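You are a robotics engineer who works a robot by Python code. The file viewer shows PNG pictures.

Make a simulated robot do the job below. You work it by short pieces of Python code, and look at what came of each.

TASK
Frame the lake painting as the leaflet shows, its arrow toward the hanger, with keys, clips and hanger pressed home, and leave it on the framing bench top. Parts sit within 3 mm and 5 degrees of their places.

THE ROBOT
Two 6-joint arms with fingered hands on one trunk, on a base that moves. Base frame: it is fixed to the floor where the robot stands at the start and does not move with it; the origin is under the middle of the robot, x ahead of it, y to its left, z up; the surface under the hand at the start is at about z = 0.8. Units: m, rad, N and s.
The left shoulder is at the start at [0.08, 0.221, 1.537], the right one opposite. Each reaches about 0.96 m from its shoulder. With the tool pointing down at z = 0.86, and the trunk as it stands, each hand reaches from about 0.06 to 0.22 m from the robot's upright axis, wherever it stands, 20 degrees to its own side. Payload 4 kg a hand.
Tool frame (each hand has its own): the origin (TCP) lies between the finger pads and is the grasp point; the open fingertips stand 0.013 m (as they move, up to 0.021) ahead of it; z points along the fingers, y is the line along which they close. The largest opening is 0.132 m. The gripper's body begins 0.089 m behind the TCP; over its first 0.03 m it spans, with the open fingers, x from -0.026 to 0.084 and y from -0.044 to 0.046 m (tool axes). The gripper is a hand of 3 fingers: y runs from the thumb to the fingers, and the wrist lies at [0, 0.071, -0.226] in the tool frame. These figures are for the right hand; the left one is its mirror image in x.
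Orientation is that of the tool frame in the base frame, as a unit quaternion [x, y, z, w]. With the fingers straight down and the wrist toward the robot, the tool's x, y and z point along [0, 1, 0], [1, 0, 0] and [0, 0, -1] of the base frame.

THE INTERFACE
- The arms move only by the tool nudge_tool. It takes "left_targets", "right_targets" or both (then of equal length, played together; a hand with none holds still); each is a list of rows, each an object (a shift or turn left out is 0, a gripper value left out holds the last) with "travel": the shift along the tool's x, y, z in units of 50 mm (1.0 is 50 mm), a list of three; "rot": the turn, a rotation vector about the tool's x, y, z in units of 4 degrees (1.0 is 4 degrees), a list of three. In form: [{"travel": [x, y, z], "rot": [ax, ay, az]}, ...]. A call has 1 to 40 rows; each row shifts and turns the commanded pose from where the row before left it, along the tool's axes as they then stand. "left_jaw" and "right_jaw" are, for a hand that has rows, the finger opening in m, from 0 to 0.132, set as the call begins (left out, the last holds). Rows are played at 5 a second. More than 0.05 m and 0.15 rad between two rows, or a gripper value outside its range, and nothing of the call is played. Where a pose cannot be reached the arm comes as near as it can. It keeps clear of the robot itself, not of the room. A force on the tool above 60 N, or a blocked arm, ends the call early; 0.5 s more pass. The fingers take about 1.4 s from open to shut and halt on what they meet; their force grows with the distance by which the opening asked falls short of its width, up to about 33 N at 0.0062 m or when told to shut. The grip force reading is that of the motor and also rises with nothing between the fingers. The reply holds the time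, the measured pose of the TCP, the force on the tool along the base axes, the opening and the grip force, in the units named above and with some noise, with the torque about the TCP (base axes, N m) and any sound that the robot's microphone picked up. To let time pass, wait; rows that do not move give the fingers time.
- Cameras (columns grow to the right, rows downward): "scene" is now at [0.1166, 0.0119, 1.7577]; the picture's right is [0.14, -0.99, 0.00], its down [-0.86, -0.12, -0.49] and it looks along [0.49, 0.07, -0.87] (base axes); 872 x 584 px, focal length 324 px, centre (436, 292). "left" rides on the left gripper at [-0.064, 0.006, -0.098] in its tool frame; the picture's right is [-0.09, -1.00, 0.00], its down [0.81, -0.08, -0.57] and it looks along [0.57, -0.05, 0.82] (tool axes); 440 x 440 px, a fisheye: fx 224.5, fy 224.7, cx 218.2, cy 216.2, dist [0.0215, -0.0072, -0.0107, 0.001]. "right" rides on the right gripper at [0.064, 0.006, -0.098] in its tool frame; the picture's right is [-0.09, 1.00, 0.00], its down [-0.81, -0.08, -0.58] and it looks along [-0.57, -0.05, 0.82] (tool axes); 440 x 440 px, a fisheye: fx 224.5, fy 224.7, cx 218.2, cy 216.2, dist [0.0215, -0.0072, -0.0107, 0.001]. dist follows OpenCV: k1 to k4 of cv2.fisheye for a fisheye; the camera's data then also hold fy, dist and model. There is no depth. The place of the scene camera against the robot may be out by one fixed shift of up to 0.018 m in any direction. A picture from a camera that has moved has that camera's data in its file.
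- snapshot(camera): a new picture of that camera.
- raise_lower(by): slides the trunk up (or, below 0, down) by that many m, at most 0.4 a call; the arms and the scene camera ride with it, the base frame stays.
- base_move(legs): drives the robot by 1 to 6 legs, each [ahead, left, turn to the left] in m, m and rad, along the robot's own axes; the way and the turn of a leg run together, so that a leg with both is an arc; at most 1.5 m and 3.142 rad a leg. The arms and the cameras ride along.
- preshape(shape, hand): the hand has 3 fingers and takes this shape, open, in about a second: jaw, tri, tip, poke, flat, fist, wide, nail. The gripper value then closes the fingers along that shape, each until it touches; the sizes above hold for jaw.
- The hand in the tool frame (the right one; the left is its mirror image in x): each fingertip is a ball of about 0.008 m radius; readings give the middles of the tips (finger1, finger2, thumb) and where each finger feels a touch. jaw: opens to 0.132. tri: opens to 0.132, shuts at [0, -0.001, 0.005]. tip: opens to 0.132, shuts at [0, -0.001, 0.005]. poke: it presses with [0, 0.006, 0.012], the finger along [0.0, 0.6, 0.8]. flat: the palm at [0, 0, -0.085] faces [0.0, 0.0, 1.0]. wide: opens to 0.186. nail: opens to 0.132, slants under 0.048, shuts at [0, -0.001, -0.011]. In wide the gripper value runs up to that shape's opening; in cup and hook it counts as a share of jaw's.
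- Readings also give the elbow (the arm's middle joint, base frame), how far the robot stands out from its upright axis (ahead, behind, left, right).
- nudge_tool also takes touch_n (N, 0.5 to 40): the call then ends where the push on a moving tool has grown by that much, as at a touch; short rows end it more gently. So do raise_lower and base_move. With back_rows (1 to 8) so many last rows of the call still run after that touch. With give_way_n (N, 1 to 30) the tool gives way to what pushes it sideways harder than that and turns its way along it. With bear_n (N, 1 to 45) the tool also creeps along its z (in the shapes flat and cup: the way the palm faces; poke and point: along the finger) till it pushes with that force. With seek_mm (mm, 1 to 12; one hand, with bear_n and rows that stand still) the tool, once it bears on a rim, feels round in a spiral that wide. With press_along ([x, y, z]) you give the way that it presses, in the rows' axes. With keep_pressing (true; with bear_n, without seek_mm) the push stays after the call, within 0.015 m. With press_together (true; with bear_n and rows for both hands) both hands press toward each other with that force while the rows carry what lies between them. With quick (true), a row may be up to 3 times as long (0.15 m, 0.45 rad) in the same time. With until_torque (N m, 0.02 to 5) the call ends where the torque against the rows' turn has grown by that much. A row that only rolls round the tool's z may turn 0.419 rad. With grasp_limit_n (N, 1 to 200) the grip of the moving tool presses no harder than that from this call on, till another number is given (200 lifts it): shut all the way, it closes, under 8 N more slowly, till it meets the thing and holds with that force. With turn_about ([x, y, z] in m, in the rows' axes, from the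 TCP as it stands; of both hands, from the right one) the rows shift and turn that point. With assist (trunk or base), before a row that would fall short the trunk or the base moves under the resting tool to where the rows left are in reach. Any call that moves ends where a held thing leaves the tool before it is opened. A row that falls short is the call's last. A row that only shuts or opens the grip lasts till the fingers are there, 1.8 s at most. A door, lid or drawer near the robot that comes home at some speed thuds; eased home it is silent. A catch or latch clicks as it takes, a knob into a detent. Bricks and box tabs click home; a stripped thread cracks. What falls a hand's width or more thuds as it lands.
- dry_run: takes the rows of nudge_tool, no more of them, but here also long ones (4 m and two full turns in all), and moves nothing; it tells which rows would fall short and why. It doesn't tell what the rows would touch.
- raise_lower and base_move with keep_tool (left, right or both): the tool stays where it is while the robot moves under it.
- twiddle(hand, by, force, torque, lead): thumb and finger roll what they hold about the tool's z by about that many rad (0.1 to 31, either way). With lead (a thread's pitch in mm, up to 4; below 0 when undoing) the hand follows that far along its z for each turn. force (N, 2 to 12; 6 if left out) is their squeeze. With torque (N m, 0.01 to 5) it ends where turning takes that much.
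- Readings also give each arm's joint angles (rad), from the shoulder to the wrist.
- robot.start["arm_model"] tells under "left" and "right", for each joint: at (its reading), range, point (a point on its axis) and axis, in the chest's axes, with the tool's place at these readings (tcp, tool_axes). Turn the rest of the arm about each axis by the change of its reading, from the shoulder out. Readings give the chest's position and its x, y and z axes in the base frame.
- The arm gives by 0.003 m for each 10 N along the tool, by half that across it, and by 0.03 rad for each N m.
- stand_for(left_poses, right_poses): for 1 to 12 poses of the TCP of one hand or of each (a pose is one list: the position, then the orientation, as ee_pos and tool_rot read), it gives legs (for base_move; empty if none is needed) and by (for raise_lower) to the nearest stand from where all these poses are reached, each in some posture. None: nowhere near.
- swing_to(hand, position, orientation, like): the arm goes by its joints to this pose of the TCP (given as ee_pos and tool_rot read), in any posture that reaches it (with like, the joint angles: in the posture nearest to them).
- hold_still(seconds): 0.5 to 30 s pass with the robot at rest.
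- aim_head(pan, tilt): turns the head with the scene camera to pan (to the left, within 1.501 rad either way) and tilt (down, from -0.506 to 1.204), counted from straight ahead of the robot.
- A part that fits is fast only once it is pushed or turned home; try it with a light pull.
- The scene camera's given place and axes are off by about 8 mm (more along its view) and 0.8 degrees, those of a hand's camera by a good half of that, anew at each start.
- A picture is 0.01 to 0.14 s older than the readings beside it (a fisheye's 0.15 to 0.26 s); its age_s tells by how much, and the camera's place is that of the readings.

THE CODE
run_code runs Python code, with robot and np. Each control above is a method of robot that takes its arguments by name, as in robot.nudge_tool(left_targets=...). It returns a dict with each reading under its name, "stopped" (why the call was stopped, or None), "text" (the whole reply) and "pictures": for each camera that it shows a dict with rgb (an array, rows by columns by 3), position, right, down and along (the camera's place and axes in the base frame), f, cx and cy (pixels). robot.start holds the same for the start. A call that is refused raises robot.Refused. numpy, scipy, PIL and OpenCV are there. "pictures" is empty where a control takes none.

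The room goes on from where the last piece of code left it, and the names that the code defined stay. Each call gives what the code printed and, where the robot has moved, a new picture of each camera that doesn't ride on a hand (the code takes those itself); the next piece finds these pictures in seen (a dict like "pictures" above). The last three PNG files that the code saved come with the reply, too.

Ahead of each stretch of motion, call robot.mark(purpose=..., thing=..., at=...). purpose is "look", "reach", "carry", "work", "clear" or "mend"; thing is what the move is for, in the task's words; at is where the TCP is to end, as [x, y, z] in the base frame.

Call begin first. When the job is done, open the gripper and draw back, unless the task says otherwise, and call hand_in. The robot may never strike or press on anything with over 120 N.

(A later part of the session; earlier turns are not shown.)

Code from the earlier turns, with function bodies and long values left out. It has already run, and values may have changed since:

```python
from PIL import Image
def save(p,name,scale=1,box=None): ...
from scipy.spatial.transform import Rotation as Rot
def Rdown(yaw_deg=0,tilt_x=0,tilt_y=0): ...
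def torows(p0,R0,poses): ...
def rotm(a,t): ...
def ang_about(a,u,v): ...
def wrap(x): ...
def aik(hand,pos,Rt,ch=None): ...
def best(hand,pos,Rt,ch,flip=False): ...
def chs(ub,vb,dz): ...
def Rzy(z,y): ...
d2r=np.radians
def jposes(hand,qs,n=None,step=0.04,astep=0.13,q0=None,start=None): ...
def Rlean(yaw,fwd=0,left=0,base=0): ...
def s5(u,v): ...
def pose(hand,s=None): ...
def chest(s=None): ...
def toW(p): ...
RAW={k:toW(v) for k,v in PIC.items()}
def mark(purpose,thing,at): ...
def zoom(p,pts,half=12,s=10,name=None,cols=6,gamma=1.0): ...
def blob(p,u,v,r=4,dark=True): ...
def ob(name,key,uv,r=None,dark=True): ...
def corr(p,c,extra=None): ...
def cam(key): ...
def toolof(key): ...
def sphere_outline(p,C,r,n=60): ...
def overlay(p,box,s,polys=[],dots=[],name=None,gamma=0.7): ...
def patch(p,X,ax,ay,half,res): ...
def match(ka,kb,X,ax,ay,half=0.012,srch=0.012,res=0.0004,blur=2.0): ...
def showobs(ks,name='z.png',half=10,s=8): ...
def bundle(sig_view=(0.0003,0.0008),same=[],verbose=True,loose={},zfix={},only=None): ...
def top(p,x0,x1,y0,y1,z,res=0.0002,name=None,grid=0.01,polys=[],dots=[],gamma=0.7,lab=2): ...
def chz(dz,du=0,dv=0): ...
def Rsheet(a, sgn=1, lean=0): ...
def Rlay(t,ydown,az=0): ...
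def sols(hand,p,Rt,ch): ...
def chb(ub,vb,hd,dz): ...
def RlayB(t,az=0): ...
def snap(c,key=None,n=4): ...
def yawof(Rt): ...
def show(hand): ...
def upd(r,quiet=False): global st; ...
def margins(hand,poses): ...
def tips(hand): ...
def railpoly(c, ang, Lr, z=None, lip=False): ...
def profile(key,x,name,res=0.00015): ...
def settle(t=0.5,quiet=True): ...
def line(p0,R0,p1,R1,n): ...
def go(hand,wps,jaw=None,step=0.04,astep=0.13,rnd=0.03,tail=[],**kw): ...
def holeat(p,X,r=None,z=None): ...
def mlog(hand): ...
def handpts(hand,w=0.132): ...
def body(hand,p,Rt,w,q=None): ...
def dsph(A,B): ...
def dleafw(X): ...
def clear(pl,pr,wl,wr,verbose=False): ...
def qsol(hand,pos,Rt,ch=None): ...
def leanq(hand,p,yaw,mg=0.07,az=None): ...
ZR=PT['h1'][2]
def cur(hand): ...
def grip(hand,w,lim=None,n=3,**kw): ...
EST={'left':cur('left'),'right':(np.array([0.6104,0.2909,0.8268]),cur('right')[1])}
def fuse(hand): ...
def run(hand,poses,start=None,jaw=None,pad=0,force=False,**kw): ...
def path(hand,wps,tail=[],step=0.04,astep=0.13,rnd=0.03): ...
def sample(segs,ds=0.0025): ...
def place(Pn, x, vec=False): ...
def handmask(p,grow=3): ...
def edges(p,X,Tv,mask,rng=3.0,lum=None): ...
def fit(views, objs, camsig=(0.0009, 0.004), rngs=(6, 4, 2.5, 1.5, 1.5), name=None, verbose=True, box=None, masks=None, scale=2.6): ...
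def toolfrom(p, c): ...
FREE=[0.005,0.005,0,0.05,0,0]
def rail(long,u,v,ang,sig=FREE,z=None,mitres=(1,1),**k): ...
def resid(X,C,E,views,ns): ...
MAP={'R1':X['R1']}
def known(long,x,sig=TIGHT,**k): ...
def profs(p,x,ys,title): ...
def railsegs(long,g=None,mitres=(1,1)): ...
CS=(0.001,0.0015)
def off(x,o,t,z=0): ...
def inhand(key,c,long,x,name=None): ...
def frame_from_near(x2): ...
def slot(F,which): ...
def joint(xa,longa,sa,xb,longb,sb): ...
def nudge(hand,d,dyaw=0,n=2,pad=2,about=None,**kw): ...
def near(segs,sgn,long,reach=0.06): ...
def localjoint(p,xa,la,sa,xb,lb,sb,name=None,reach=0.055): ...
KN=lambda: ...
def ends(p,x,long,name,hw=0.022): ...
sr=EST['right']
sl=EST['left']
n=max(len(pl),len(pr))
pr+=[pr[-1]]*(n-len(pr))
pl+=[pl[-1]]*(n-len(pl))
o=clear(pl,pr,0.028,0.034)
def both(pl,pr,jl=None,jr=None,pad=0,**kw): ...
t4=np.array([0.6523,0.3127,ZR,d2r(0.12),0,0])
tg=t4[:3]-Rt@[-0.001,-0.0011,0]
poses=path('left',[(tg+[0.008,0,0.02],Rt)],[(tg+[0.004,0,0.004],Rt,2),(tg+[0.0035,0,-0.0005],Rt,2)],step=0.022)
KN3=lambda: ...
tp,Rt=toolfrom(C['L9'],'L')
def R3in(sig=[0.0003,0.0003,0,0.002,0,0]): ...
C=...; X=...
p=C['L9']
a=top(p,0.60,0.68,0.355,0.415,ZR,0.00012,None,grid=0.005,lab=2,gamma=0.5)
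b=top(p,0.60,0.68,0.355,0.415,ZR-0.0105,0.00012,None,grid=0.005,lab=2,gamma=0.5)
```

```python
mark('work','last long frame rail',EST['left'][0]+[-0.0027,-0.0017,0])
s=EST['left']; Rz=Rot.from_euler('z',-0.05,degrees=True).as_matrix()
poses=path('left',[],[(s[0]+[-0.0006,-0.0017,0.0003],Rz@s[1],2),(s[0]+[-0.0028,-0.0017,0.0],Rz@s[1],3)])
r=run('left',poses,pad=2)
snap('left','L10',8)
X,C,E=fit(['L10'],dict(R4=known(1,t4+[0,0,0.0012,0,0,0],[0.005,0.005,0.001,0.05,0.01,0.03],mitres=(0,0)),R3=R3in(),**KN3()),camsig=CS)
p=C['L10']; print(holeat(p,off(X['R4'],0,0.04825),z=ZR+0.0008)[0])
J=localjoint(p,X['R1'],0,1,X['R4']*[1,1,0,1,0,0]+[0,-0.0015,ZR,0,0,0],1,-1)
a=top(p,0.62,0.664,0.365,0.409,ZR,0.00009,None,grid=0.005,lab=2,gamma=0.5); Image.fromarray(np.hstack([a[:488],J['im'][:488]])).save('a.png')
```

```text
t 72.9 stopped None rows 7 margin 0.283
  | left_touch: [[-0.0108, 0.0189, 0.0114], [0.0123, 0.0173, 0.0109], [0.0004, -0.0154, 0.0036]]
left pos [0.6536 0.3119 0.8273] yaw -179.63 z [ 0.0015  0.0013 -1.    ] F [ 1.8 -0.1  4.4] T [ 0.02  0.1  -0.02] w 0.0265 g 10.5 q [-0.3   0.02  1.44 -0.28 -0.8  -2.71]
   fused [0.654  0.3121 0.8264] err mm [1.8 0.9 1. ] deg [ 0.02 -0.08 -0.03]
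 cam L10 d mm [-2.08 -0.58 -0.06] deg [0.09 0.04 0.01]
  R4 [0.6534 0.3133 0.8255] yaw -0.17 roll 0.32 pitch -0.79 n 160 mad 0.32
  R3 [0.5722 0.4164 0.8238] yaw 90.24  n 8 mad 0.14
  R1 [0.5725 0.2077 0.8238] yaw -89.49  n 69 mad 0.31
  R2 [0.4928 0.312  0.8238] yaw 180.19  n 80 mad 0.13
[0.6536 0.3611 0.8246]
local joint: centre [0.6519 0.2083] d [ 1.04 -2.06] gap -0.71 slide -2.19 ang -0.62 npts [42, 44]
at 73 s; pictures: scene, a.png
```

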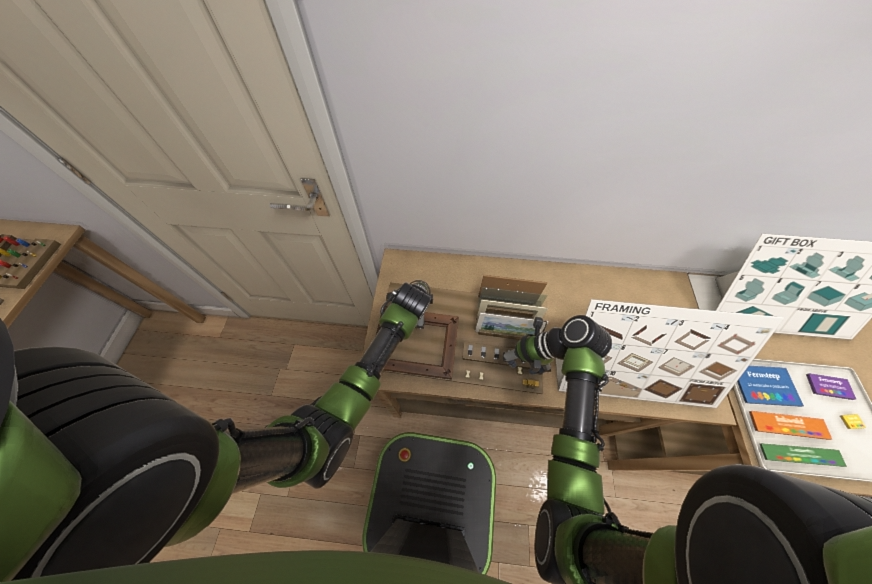

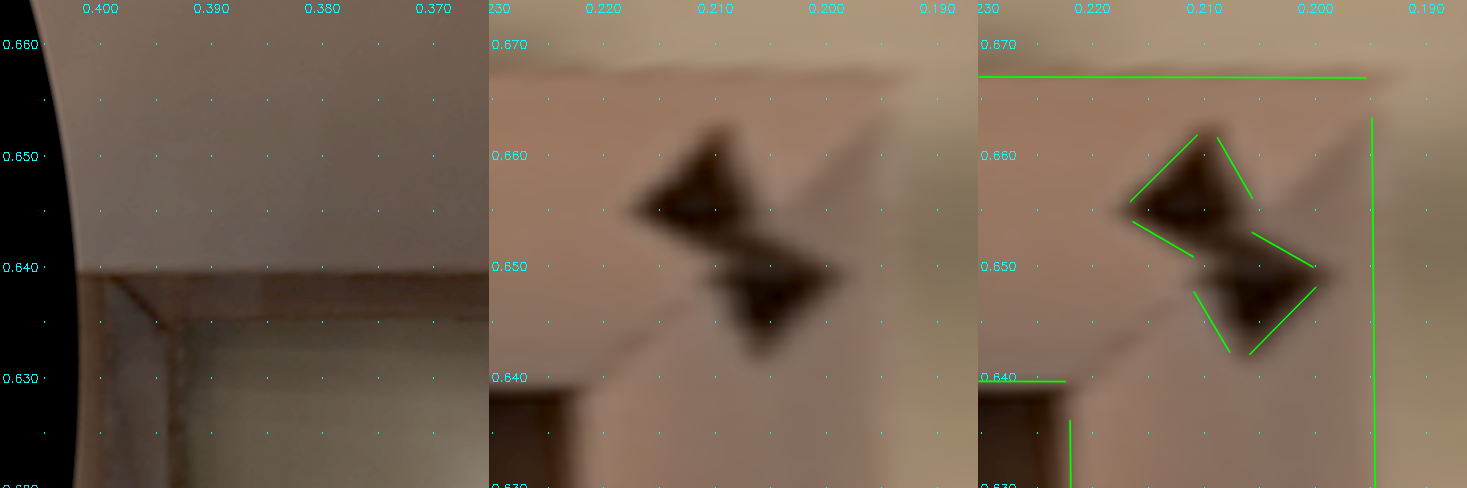

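```python
grip('left',0.034,n=2)
snap('left','L11',8)
def farfit(key,x):
    X,C,E=fit([key],dict(R4=known(1,x*[1,1,0,1,0,0]+[0,0,ZR,0,0,0],FREE,mitres=(0,0)),R3=R3in(),**KN3()),camsig=CS)
    p=C[key]; print('near hole',holeat(p,off(X['R4'],0,0.04825))[0],'far hole',holeat(p,off(X['R4'],0,-0.04825))[0])
    J=localjoint(p,X['R1'],0,1,X['R4'],1,-1)
    a=top(p,0.62,0.664,0.365,0.409,ZR,0.00009,None,grid=0.005,lab=2,gamma=0.5); Image.fromarray(np.hstack([a[:488],J['im'][:488]])).save('a.png')
    tp,Rt=toolfrom(p,'L'); print('tool',tp,yawof(Rt)); return X,C,J,tp
X,C,J,tp=farfit('L11',X['R4'])
```

```text
t 74.1 stopped None
left pos [0.6509 0.3113 0.8258] yaw -179.63 z [ 0.0002  0.0028 -1.    ] F [0.2 0.1 0.5] T [0.02 0.04 0.01] w 0.0324 g 0.1 q [-0.3   0.01  1.44 -0.28 -0.8  -2.71]
   tips [[-0.0119, 0.024, 0.0053], [0.0125, 0.0238, 0.005], [0.0003, -0.0245, 0.0042]]
 cam L11 d mm [-1.58 -1.12 -1.59] deg [0.01 0.05 0.03]
  R4 [0.6534 0.3129 0.8238] yaw -0.00  n 176 mad 0.51
  R3 [0.5722 0.4163 0.8238] yaw 90.24  n 5 mad 0.08
  R1 [0.5726 0.2078 0.8238] yaw -89.46  n 73 mad 0.27
  R2 [0.4927 0.3121 0.8238] yaw 180.15  n 72 mad 0.18
near hole [0.6532 0.3609 0.8238] far hole [0.6532 0.2648 0.8238]
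local joint: centre [0.652  0.2092] d [ 1.21 -0.69] gap 0.37 slide -1.35 ang -0.5 npts [44, 45]
tool [0.6509 0.3115 0.8233] -179.5326748685107
at 74 s; pictures: scene, a.png
```

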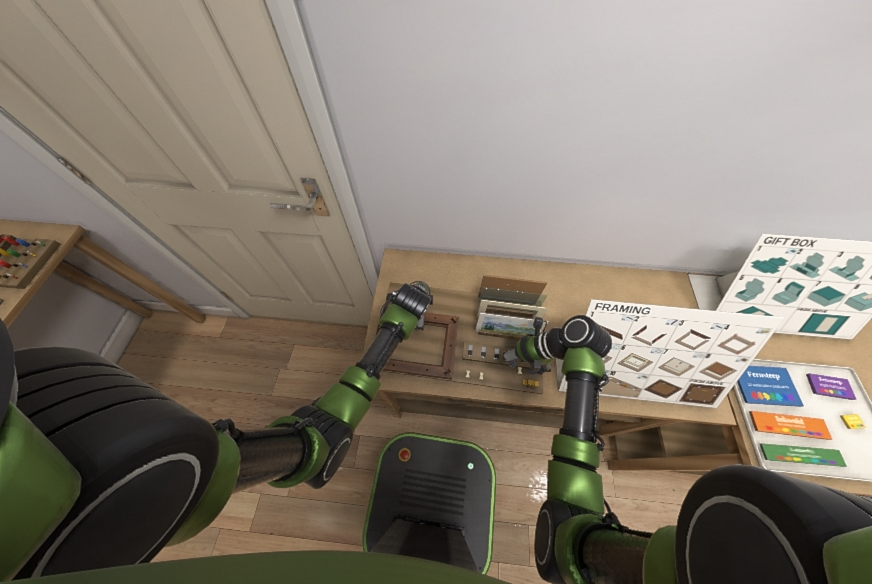

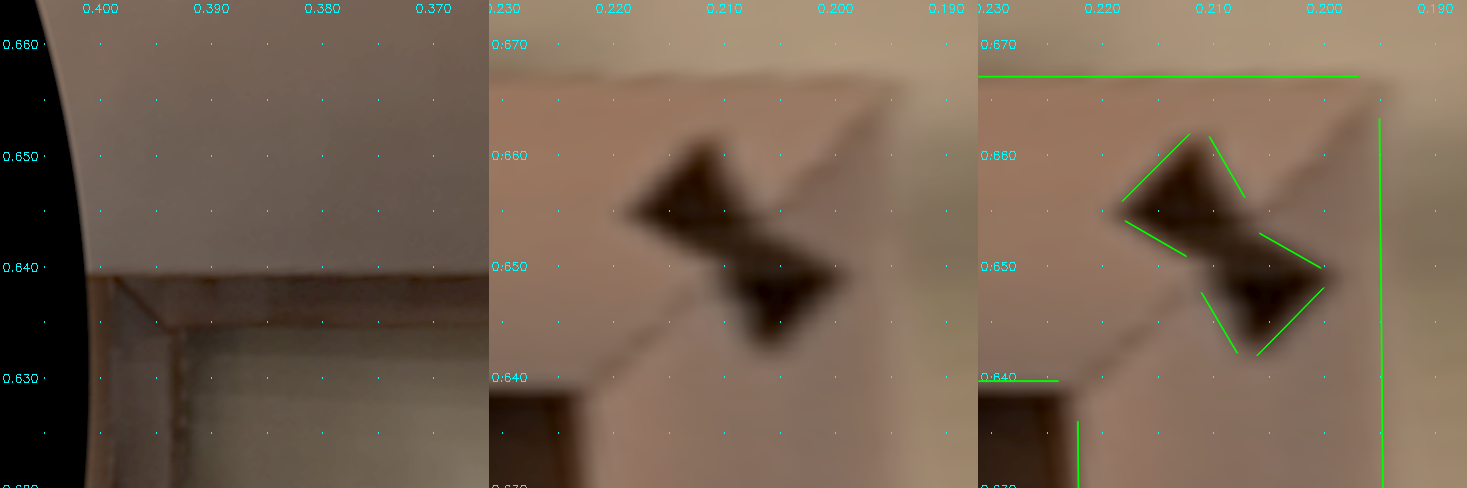

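```python
EST['left']=(tp,EST['left'][1])
mark('work','last long frame rail',tp+[-0.001,0,0])
nudge('left',(-1.1,0,0.5),0,n=2)
snap('left','L12',8)
X,C,J,tp=farfit('L12',X['R4'])
```

```text
t 75.3 stopped None rows 4 margin 0.291
left pos [0.6514 0.3113 0.8253] yaw -179.63 z [ 0.0002  0.0028 -1.    ] F [0.5 0.9 0.1] T [ 0.03 -0.01 -0.02] w 0.0346 g 0.0 q [-0.3   0.01  1.45 -0.28 -0.8  -2.71]
   fused [0.6516 0.312  0.825 ] err mm [1.8 0.5 1.2] deg [-0.04  0.11  0.03]
 cam L12 d mm [-1.98 -1.08 -0.99] deg [0.04 0.1  0.05]
  R4 [0.6527 0.3131 0.8238] yaw -0.09  n 171 mad 0.50
  R3 [0.5722 0.4162 0.8238] yaw 90.24  n 5 mad 0.07
  R1 [0.5725 0.2078 0.8238] yaw -89.47  n 72 mad 0.32
  R2 [0.4928 0.3121 0.8238] yaw 180.15  n 70 mad 0.18
near hole [0.6526 0.3612 0.8238] far hole [0.6526 0.265  0.8238]
local joint: centre [0.6517 0.2092] d [ 0.96 -0.51] gap 0.32 slide -1.04 ang -0.59 npts [44, 44]
tool [0.6497 0.3117 0.8237] -179.47348269423645
at 75 s; pictures: scene, a.png
```

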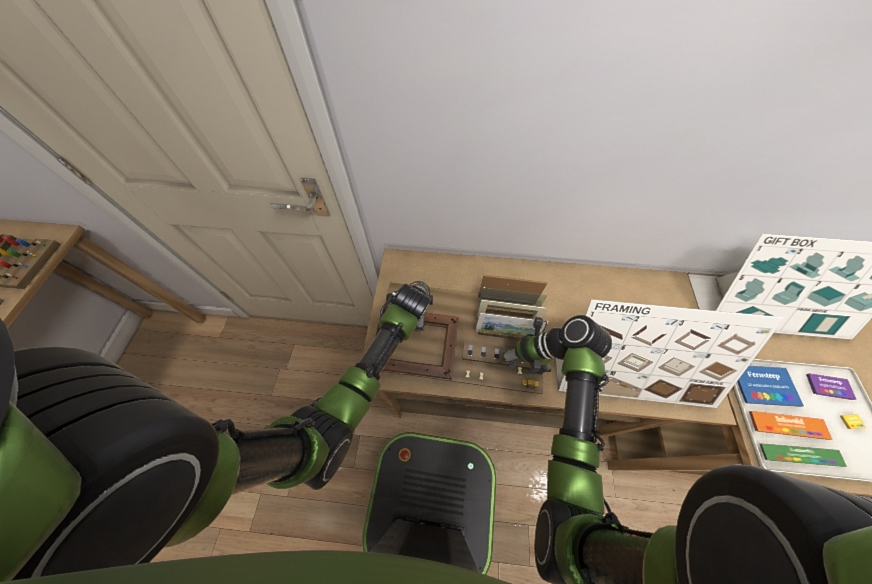

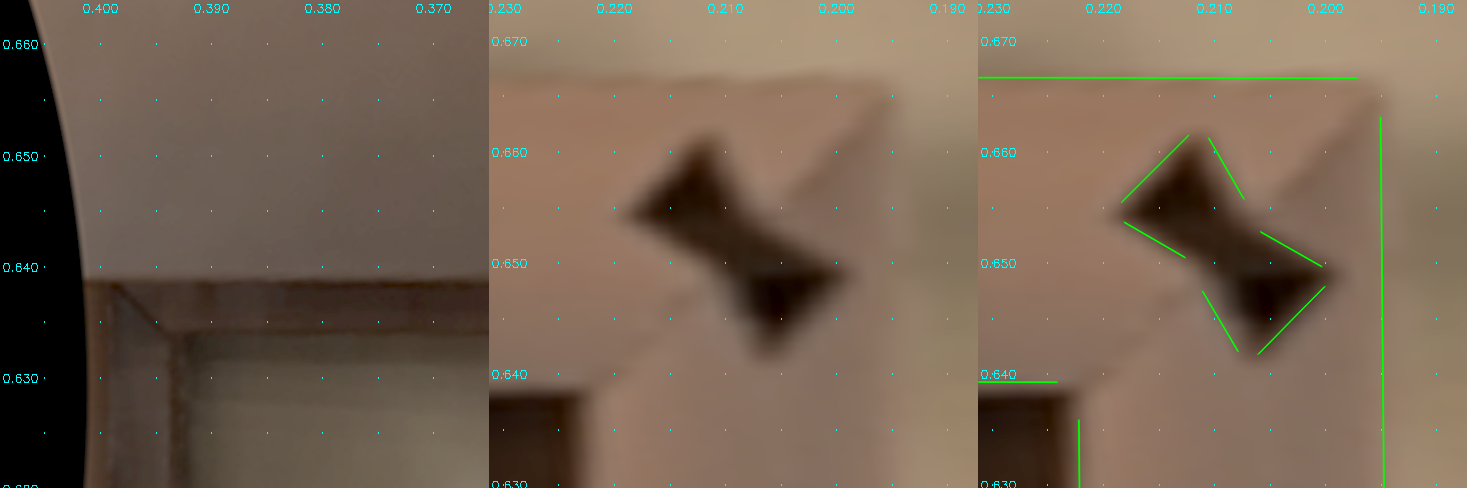

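```python
MAP['R4']=X['R4']; EST['left']=(tp,EST['left'][1])
K4=np.array([0.7340,0.3432,0.818])
mark('reach','key',K4+[0,0,0.003])
s=EST['left']
poses=path('left',[(s[0]+[0.0012,0,0.006],s[1]),(s[0]+[0.002,0,0.035],s[1]),(K4+[-0.004,0,0.052],Rdown(-125))],rnd=0.008,step=0.015,astep=0.14)
r=run('left',poses)
r=upd(robot.preshape(shape='tip',hand='left')); show('left'); print(tips('left'))
snap('left','L13',8); save(RAW['L13'],'l.png',2.5)
```

```text
t 77.8 stopped None rows 10 margin 0.259
left pos [0.7305 0.3428 0.8717] yaw -124.84 z [-0.003   0.0033 -1.    ] F [-1.1  0.3 -0.3] T [-0.01  0.02  0.01] w 0.0346 g 0.1 q [-0.28  0.31  1.2  -0.68 -1.32 -1.78]
   fused [0.7313 0.3432 0.872 ] err mm [ 1.3 -0.   2. ] deg [0.22 0.14 0.21]
t 78.7 stopped None
left pos [0.7303 0.3427 0.8717] yaw -124.95 z [-0.0037  0.0014 -1.    ] F [0.  0.1 0.8] T [0.03 0.03 0.  ] w 0.1305 g 0.1 q [-0.28  0.31  1.2  -0.68 -1.32 -1.78]
[[-0.0119  0.0725  0.0056]
 [ 0.0112  0.072   0.0052]
 [-0.0005 -0.0739  0.0051]]
at 79 s; pictures: scene, l.png
```

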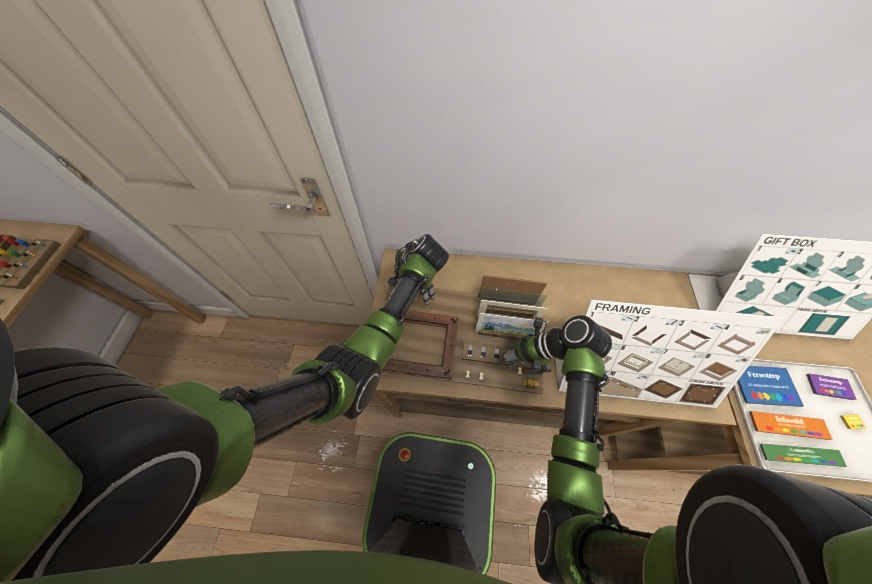

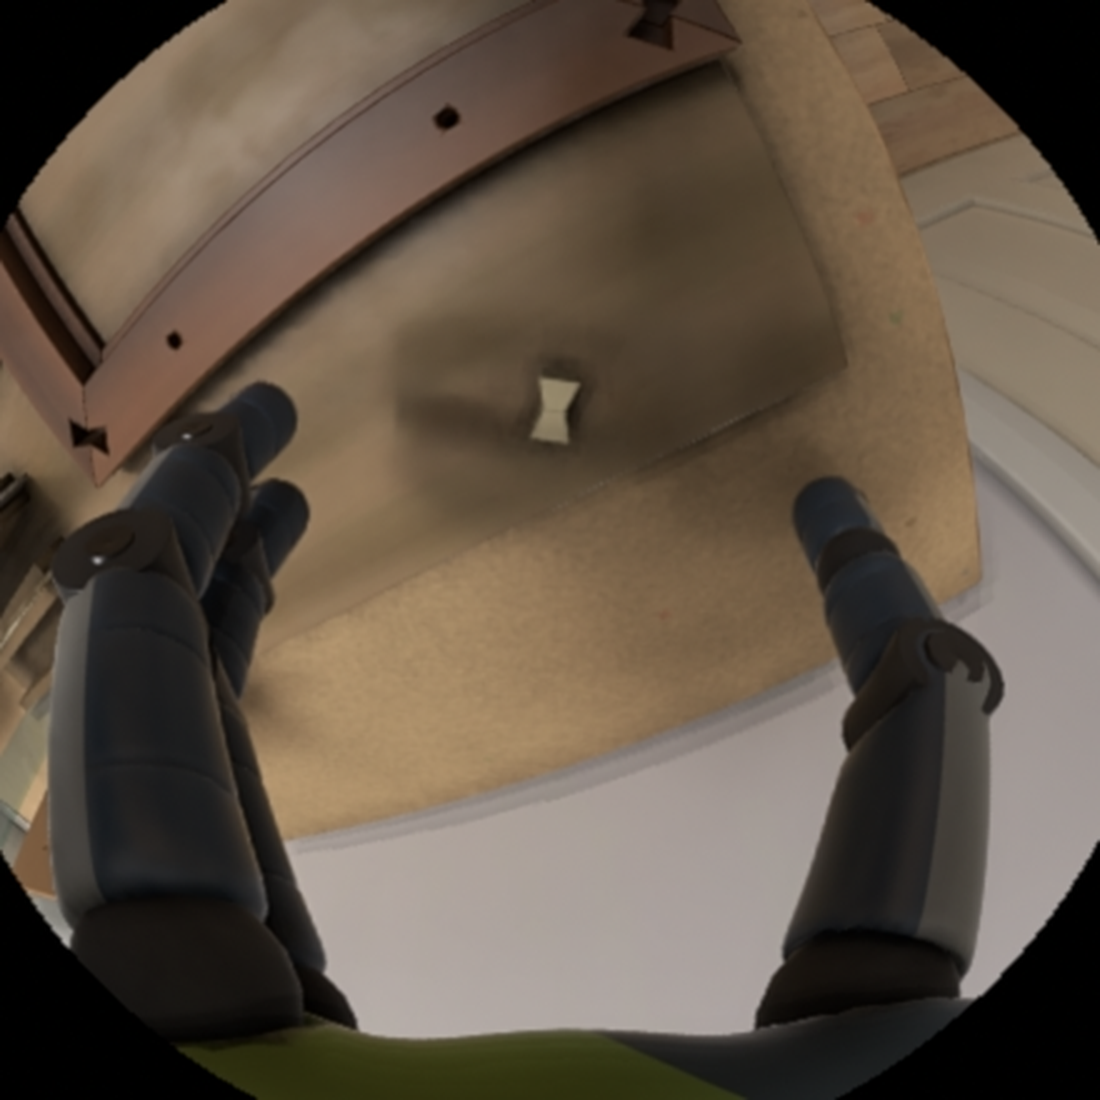

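```python
KG=dict(l=0.009,w0=0.0029,w1=0.0054,h=0.012)
def keysegs(bottom=False):
    l,a,b=KG['l'],KG['w0'],KG['w1']; Pk=[(-l,-b),(0,-a),(l,-b),(l,b),(0,a),(-l,b)]; segs=[]
    for i in range(6):
        P_=np.array(Pk[i]);Q_=np.array(Pk[(i+1)%6]); d=(Q_-P_)/np.linalg.norm(Q_-P_); segs.append(('key',P_+d*0.0012,Q_-d*0.0012))
    return segs
def keyobj(u,v,ang,z=None,sig=FREE,**k): return dict(segs=keysegs(),x=[u,v,0.818 if z is None else z,d2r(ang),0,0],sig=sig,**k)
def frameobjs(s=0.0004,a=0.002,only=None):
    o=dict(R1=known(0,MAP['R1'],[s,s,0,a,0,0],mitres=(0,0)),R2=known(1,MAP['R2'],[s,s,0,a,0,0],mitres=(0,0)),R3=known(0,MAP['R3'],[s,s,0,a,0,0],mitres=(0,0)),R4=known(1,MAP['R4'],[s,s,0,a,0,0],mitres=(0,0)))
    return {k:v for k,v in o.items() if only is None or k in only}
X,C,E=fit(['L13'],dict(k=keyobj(0.734,0.3432,-35),**frameobjs(only=('R1','R3','R4'))),camsig=CS,name='b.png',box=(0,0,340,220),scale=3.8)
tp,Rt=toolfrom(C['L13'],'L'); print(tp,EST['left'][0]); EST['left']=(0.6*tp+0.4*EST['left'][0],EST['left'][1])
J1=localjoint(C['L13'],X['R3'],0,-1,X['R4'],1,1); J2=localjoint(C['L13'],X['R1'],0,1,X['R4'],1,-1)
Image.fromarray(np.vstack([J1['im'][:488,:976],J2['im'][:488,:976]])).save('a.png')
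xk=X['k']; Rk=Rdown(np.degrees(xk[3])-90)
poses=path('left',[],[(xk[:3]+[0,0,0.025],Rk,5)])
r=run('left',poses,jaw=0.018,pad=2); print(tips('left'))
snap('left','L14',8); save(RAW['L14'],'l.png',2.5)
```

```text
cam L13 d mm [-0.47 -1.01 -1.67] deg [-0.01  0.   -0.  ]
  k [0.7326 0.3435 0.818 ] yaw -38.31  n 32 mad 0.14
  R1 [0.5727 0.2078 0.8238] yaw -89.54  n 58 mad 0.21
  R3 [0.5722 0.4167 0.8238] yaw 90.29  n 4 mad 0.13
  R4 [0.6527 0.3127 0.8238] yaw -0.03  n 204 mad 0.25
[0.7314 0.3426 0.8705] [0.7308 0.3432 0.8713]
local joint: centre [0.6515 0.4163] d [ 0.97 -0.2 ] gap 0.83 slide -0.54 ang -0.32 npts [4, 42]
local joint: centre [0.6518 0.2092] d [ 0.38 -0.09] gap 0.2 slide -0.33 ang -0.48 npts [45, 45]
t 80.6 stopped None rows 7 margin 0.324
left pos [0.7319 0.3445 0.843 ] yaw -128.76 z [-0.0008 -0.0018 -1.    ] F [-0.1  0.8  0.4] T [0.   0.02 0.02] w 0.0191 g 0.1 q [-0.28  0.32  1.1  -0.69 -1.2  -1.78]
   fused [0.7326 0.3441 0.8436] err mm [0.  0.6 0.6] deg [-0.07  0.04 -0.44]
[[-0.012   0.0187  0.0062]
 [ 0.0125  0.0174  0.0053]
 [-0.0002 -0.0191  0.0047]]
at 81 s; pictures: scene, b.png, a.png, l.png
```

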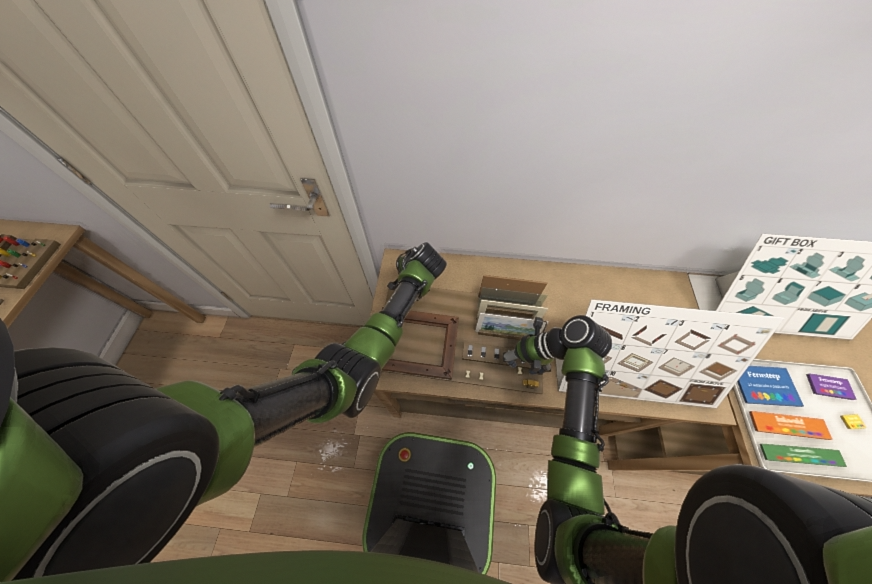

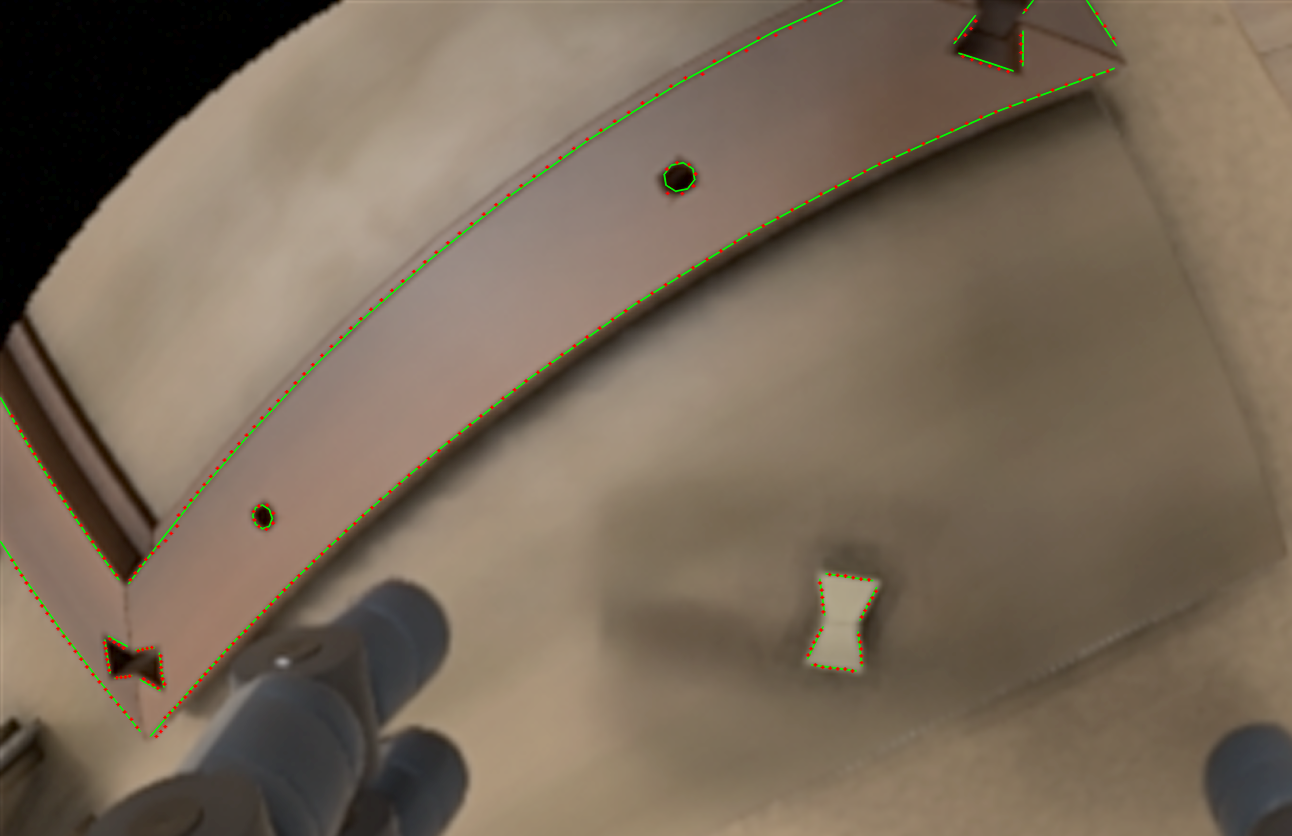

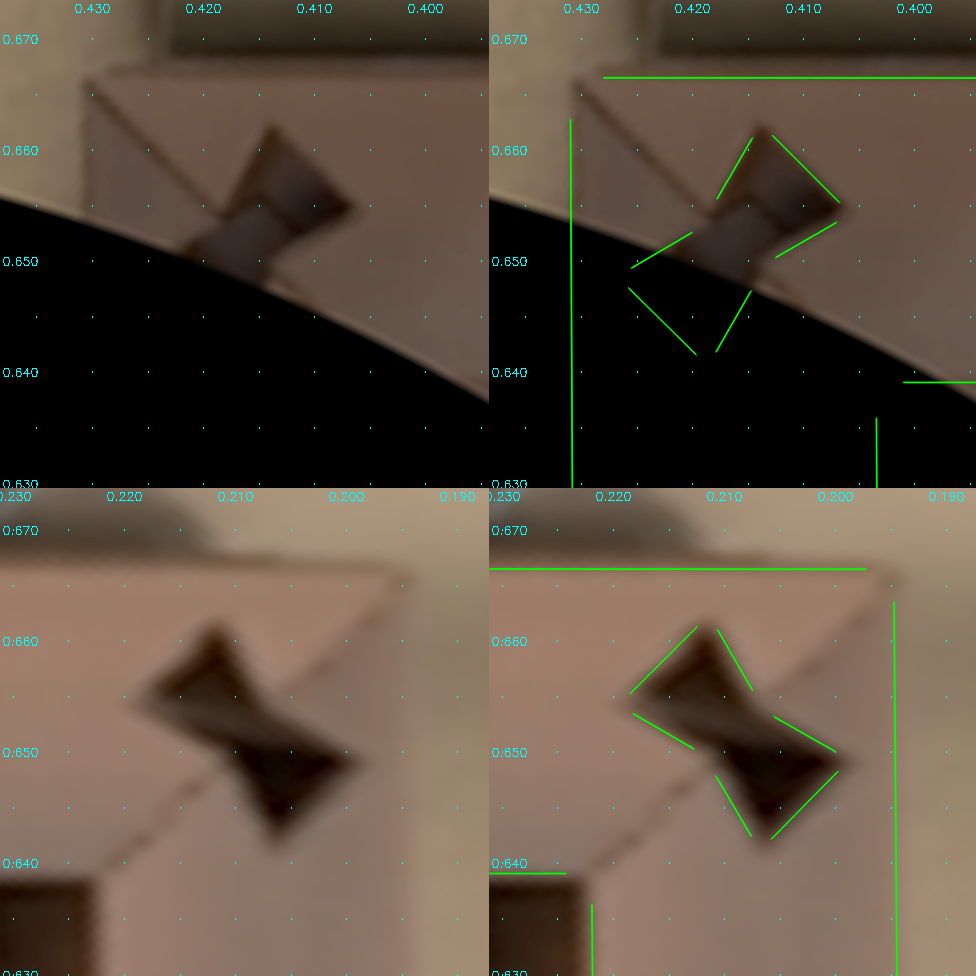

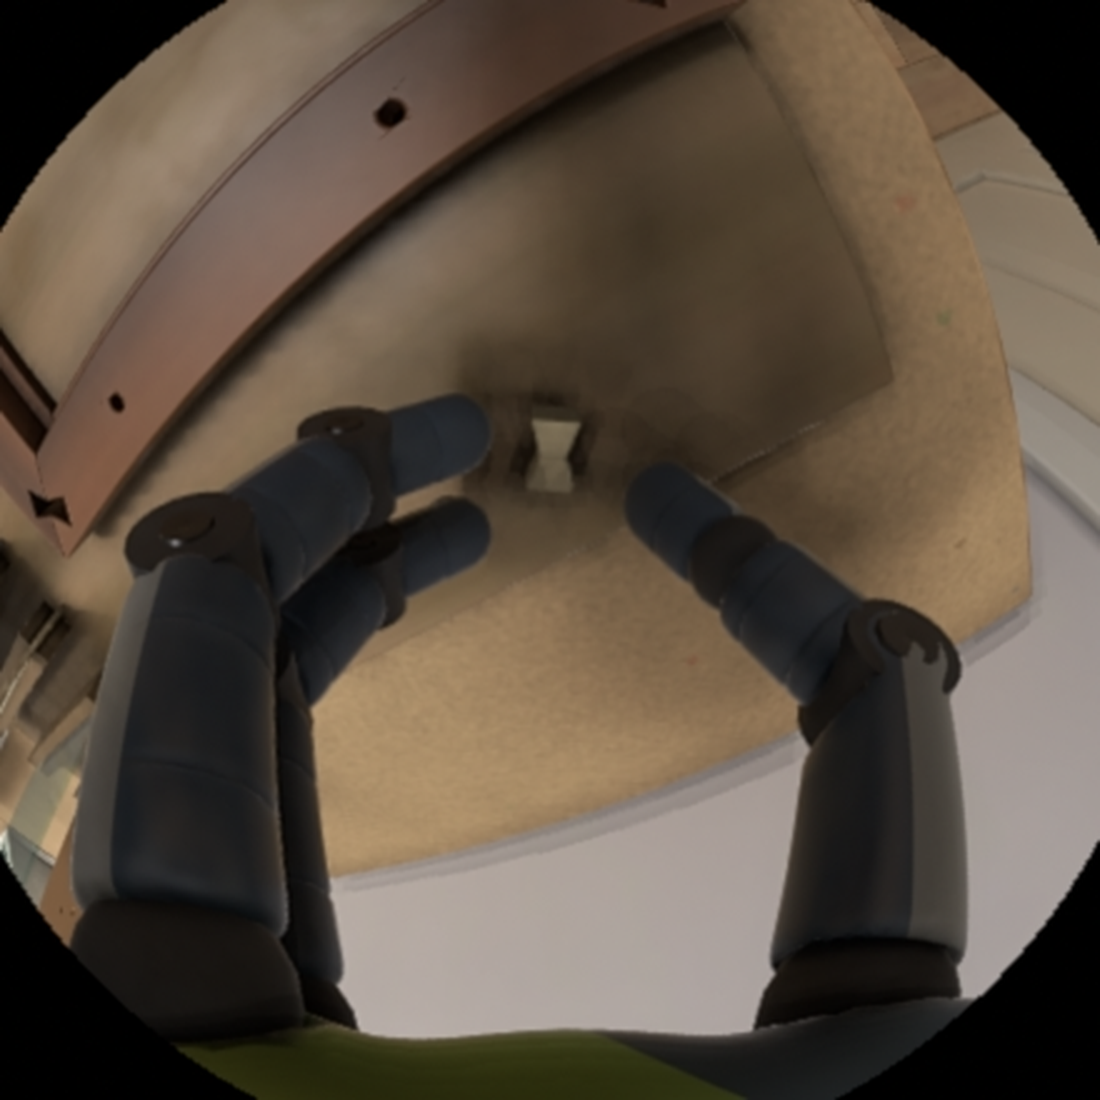

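```python
X,C,E=fit(['L14'],dict(k=keyobj(*xk[:2],np.degrees(xk[3])),**frameobjs(only=('R1','R4'))),camsig=CS)
tp,Rt=toolfrom(C['L14'],'L'); print(tp,EST['left'][0]); EST['left']=(0.7*tp+0.3*EST['left'][0],EST['left'][1]); xk=X['k']
Rk=Rdown(np.degrees(xk[3])-90); tg=xk[:3]+[0,0,0.004]-Rk@[-0.0005,-0.0008,0]
poses=path('left',[],[(tg+[0,0,0.003],Rk,3),(tg,Rk,1)])
r=run('left',poses,touch_n=3,pad=1)
snap('left','L15',6)
assert not r['stopped']
X,C,E=fit(['L15'],dict(k=keyobj(*xk[:2],np.degrees(xk[3])),**frameobjs(only=('R1','R4'))),camsig=CS)
tp,Rt=toolfrom(C['L15'],'L'); print(tp,'key in tool',(Rt.T@(X['k'][:3]-tp)*1e3).round(2))
grip('left',0.002,5,n=3)
snap('left','L16',8)
Image.fromarray(np.hstack([overlay(RAW[k],(170,150,270,250),6.5) for k in('L15','L16')])).save('a.png')
```

```text
cam L14 d mm [-1.42 -0.69 -2.4 ] deg [-0.02  0.01  0.  ]
  k [0.7328 0.3433 0.818 ] yaw -36.84  n 31 mad 0.21
  R1 [0.5726 0.2078 0.8238] yaw -89.49  n 31 mad 0.19
  R4 [0.6529 0.313  0.8238] yaw -0.09  n 181 mad 0.10
[0.7318 0.343  0.8419] [0.7326 0.3436 0.8431]
t 82.1 stopped None rows 5 margin 0.246
  | left_touch: [-, -, [-0.0018, -0.0206, 0.0145]]
left pos [0.7322 0.3433 0.8229] yaw -126.51 z [ 0.0026  0.0011 -1.    ] F [ 0.1 -0.1  0.6] T [-0.02 -0.06 -0.03] w 0.0172 g 0.0 q [-0.28  0.35  1.   -0.72 -1.17 -1.7 ]
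   fused [0.7323 0.3434 0.8224] err mm [-0.4  1.1  0.4] deg [ 0.06 -0.1   0.31]
 cam L15 d mm [-0.12 -2.62 -1.16] deg [-0.1  -0.03 -0.01]
  k [0.7317 0.3429 0.818 ] yaw -37.42  n 31 mad 0.16
  R1 [0.5726 0.2076 0.8238] yaw -89.50  n 1 mad 0.09
  R4 [0.6527 0.3135 0.8238] yaw -0.05  n 156 mad 0.11
[0.7323 0.3408 0.8207] key in tool [-1.8  -1.39  2.74]
t 83.5 stopped None
  | left_touch: [[-0.0091, 0.0054, 0.0046], [0.0092, 0.005, 0.004], [-0.0001, -0.0037, 0.0041]]
left pos [0.7322 0.3433 0.8227] yaw -126.51 z [ 0.0007  0.0019 -1.    ] F [ 0.6 -0.7 -0.4] T [-0.03  0.   -0.02] w 0.0049 g 4.7 q [-0.28  0.35  1.   -0.71 -1.17 -1.7 ]
   tips [[-0.0119, 0.0116, 0.0051], [0.012, 0.0114, 0.0046], [-0.0005, -0.0091, 0.0041]]
at 84 s; pictures: scene, a.png
```

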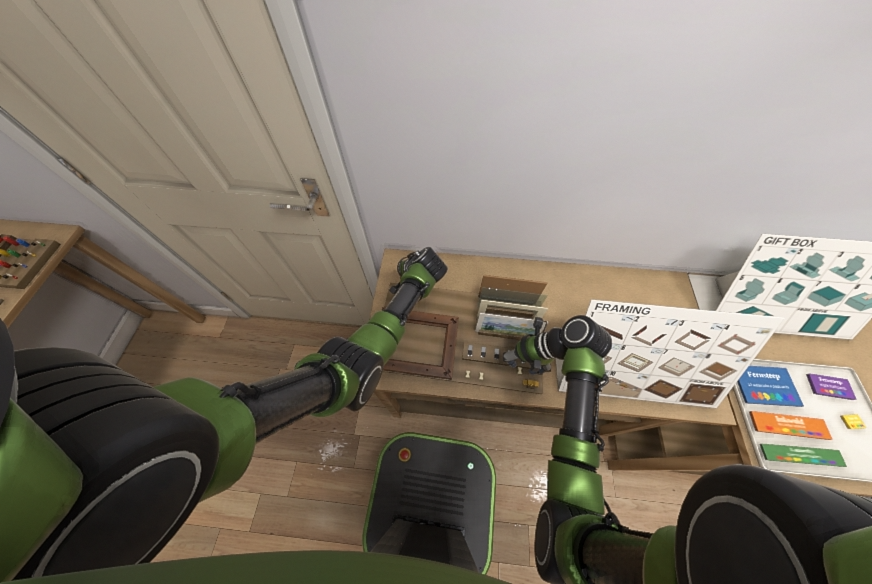

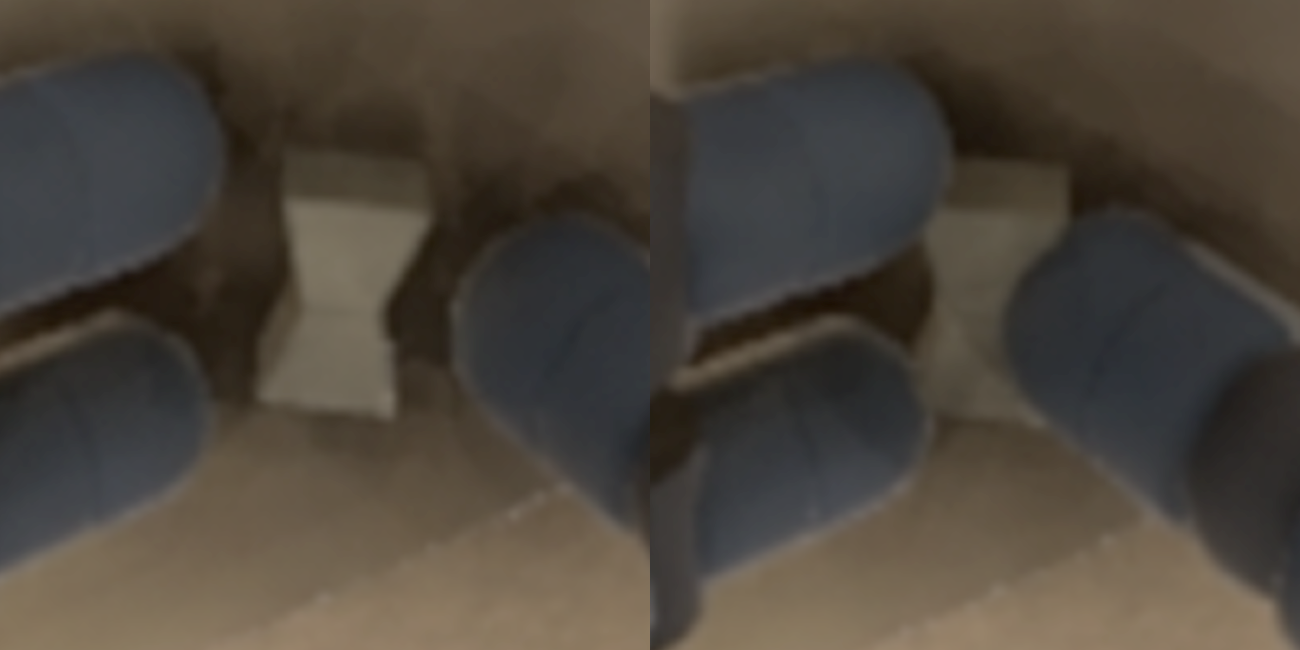

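```python
mark('reach','key',EST['left'][0]+[0,0,0.0032])
s=EST['left']
poses=[s,s]+line(*s,s[0]+[0,0,0.0032],s[1],1)
r=run('left',poses,jaw=0.012)
grip('left',0.002,4,n=3)
snap('left','L17',8)
mark('carry','key',EST['left'][0]+[0,0,0.02])
r=nudge('left',(0,0,18),n=2,pad=1)
snap('left','L18',8)
Image.fromarray(np.hstack([overlay(RAW[k],(170,150,270,250),6.5) for k in('L17','L18')])).save('a.png')
```

```text
t 85.3 stopped None rows 3 margin 0.246
left pos [0.7336 0.3434 0.8249] yaw -126.51 z [ 0.0026  0.0011 -1.    ] F [-0.6  0.5 -0.2] T [0.03 0.02 0.01] w 0.0103 g 0.1 q [-0.28  0.35  1.01 -0.71 -1.18 -1.7 ]
   fused [0.7336 0.3436 0.8253] err mm [0.9 1.1 0. ] deg [-0.01 -0.    0.01]
t 86.5 stopped None
  | left_touch: [[-0.0088, 0.0047, 0.0069], [0.0085, 0.0048, 0.0075], [0.0005, -0.0036, 0.0068]]
left pos [0.7336 0.3435 0.8253] yaw -126.51 z [ 0.0026  0.0011 -1.    ] F [-0.2  0.2  1.2] T [-0.03  0.01 -0.05] w 0.0013 g 3.7 q [-0.28  0.35  1.01 -0.71 -1.18 -1.7 ]
   tips [[-0.0127, 0.0108, 0.006], [0.0119, 0.01, 0.0062], [-0.0006, -0.0108, 0.0049]]
t 87.7 stopped None rows 3 margin 0.287
  | left_touch: [[-0.0088, 0.0056, 0.0076], [0.0085, 0.0055, 0.0071], [0.0003, -0.0035, 0.0066]]
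left pos [0.7343 0.3437 0.8445] yaw -126.51 z [ 0.0026  0.0011 -1.    ] F [-0.3 -0.5 -0.5] T [-0.05 -0.    0.01] w 0.0012 g 3.7 q [-0.28  0.33  1.09 -0.7  -1.23 -1.75]
   fused [0.7337 0.3443 0.8441] err mm [1.  1.8 0.8] deg [ 0.03 -0.01  0.04]
at 88 s; pictures: scene, a.png
```

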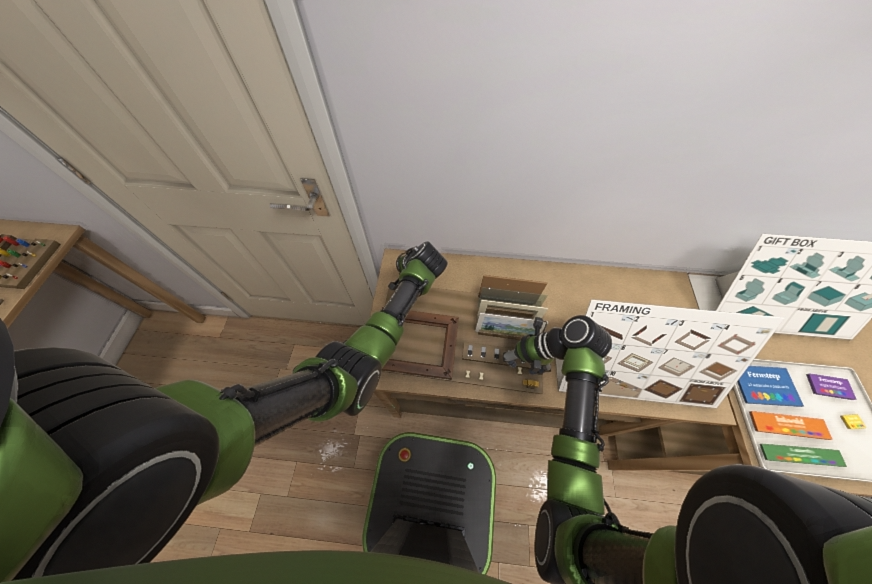

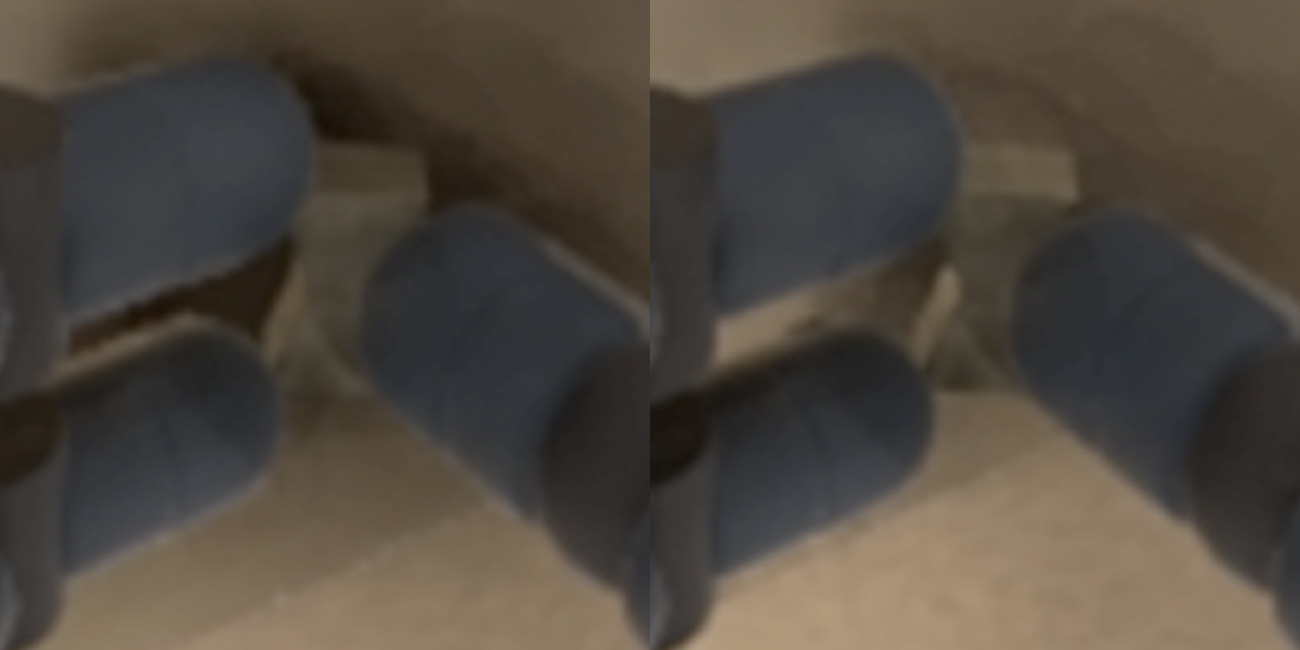

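```python
def keyheld_segs(s):
    # key frame = tool frame turned up: x as tool x, y = -tool y, z up; origin at the top's middle. s=-1: camera on -x
    l,a,b,hh=KG['l'],KG['w0'],KG['w1'],KG['h']
    return [('key',(s*l,-b+0.002,-hh),(s*l,b-0.001,-hh)),('key',(s*l,-b+0.002,0),(s*l,b-0.001,0)),('key',(s*l,b,-0.001),(s*l,b,-hh+0.001)),
            ('key',(-s*l,-b+0.001,0),(-s*l,0.001,0)),('key',(-s*0.001,-a-0.00028,0),(-s*0.006,-a-(b-a)*6/9,0)),('key',(s*0.0005,-a-0.00014,0),(s*0.003,-a-(b-a)/3,0))]
def keyinhand(key,name=None,z0=0.0065,zs=0.0006):
    c=key[0]; s=-1 if c=='L' else 1; tp,Rt=toolof(key); x=np.r_[tp+Rt@[0,0,z0],np.arctan2(Rt[1,0],Rt[0,0]),0,0]
    M={key:np.zeros((440,440),bool)}
    X,C,E=fit([key],dict(k=dict(segs=keyheld_segs(s),x=x,sig=[0.002,0.002,zs,0.04,0,0.01])),camsig=(1e-6,1e-6),rngs=(3,2,1.3,1.3),name=name,verbose=False,box=(190,160,250,225),scale=12,masks=M)
    x=X['k']; hp=Rt.T@(x[:3]-tp); rel=np.degrees(wrap(x[3]-np.arctan2(Rt[1,0],Rt[0,0]))); print(key,'key top in tool',(hp*1e3).round(2),'rel yaw %.1f pitch %.1f'%(rel,np.degrees(x[5])))
    return hp,rel
keyinhand('L17','a.png'); hp,rel=keyinhand('L18','b.png')
def cornerof(which):
    a,la,sa,b,lb,sb={'NL':('R2',1,-1,'R3',0,1),'NR':('R2',1,1,'R1',0,-1),'FR':('R1',0,1,'R4',1,-1),'FL':('R3',0,-1,'R4',1,1)}[which]; return a,la,sa,b,lb,sb
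a,la,sa,b,lb,sb=cornerof('FL'); J=joint(MAP[a],la,sa,MAP[b],lb,sb); print(J)
Rk=Rdown(-135-rel*0.5); tg=np.array([J['c'][0],J['c'][1],ZR+0.0185])-Rk@np.r_[hp[:2],0]
mark('carry','key',tg)
poses=path('left',[(EST['left'][0]+[-0.01,0.01,0.014],EST['left'][1]),(tg+[0,0,0.015],Rk)],step=0.022,rnd=0.008)
r=run('left',poses,pad=2)
snap('left','L19',8); save(RAW['L19'],'l.png',2.5)
```

```text
L17 key top in tool [-0.85  0.43  6.54] rel yaw 0.4 pitch -0.0
L18 key top in tool [-0.84 -1.01  6.45] rel yaw 1.7 pitch -0.1
{'c': array([0.6516, 0.4164, 0.8238]), 'd': array([0.84, 1.15]), 'gap': -0.22, 'slide': -1.41, 'ang': -0.33, 'm': array([-0.7061, -0.7081,  0.    ])}
t 89.5 stopped None rows 8 margin 0.404
  | left_touch: [[-0.0091, 0.0042, 0.0085], [0.0091, 0.0049, 0.0074], [0.0005, -0.0042, 0.0069]]
left pos [0.6508 0.416  0.8591] yaw -135.75 z [ 0.0009 -0.0027 -1.    ] F [ 0.2 -0.2  0. ] T [-0.   -0.02  0.  ] w 0.0012 g 3.8 q [-0.14  0.02  1.54 -0.59 -1.16 -2.09]
   fused [0.6523 0.4162 0.859 ] err mm [0.8 1.  1.7] deg [-0.11 -0.03  0.14]
at 89 s; pictures: scene, a.png, b.png, l.png
```

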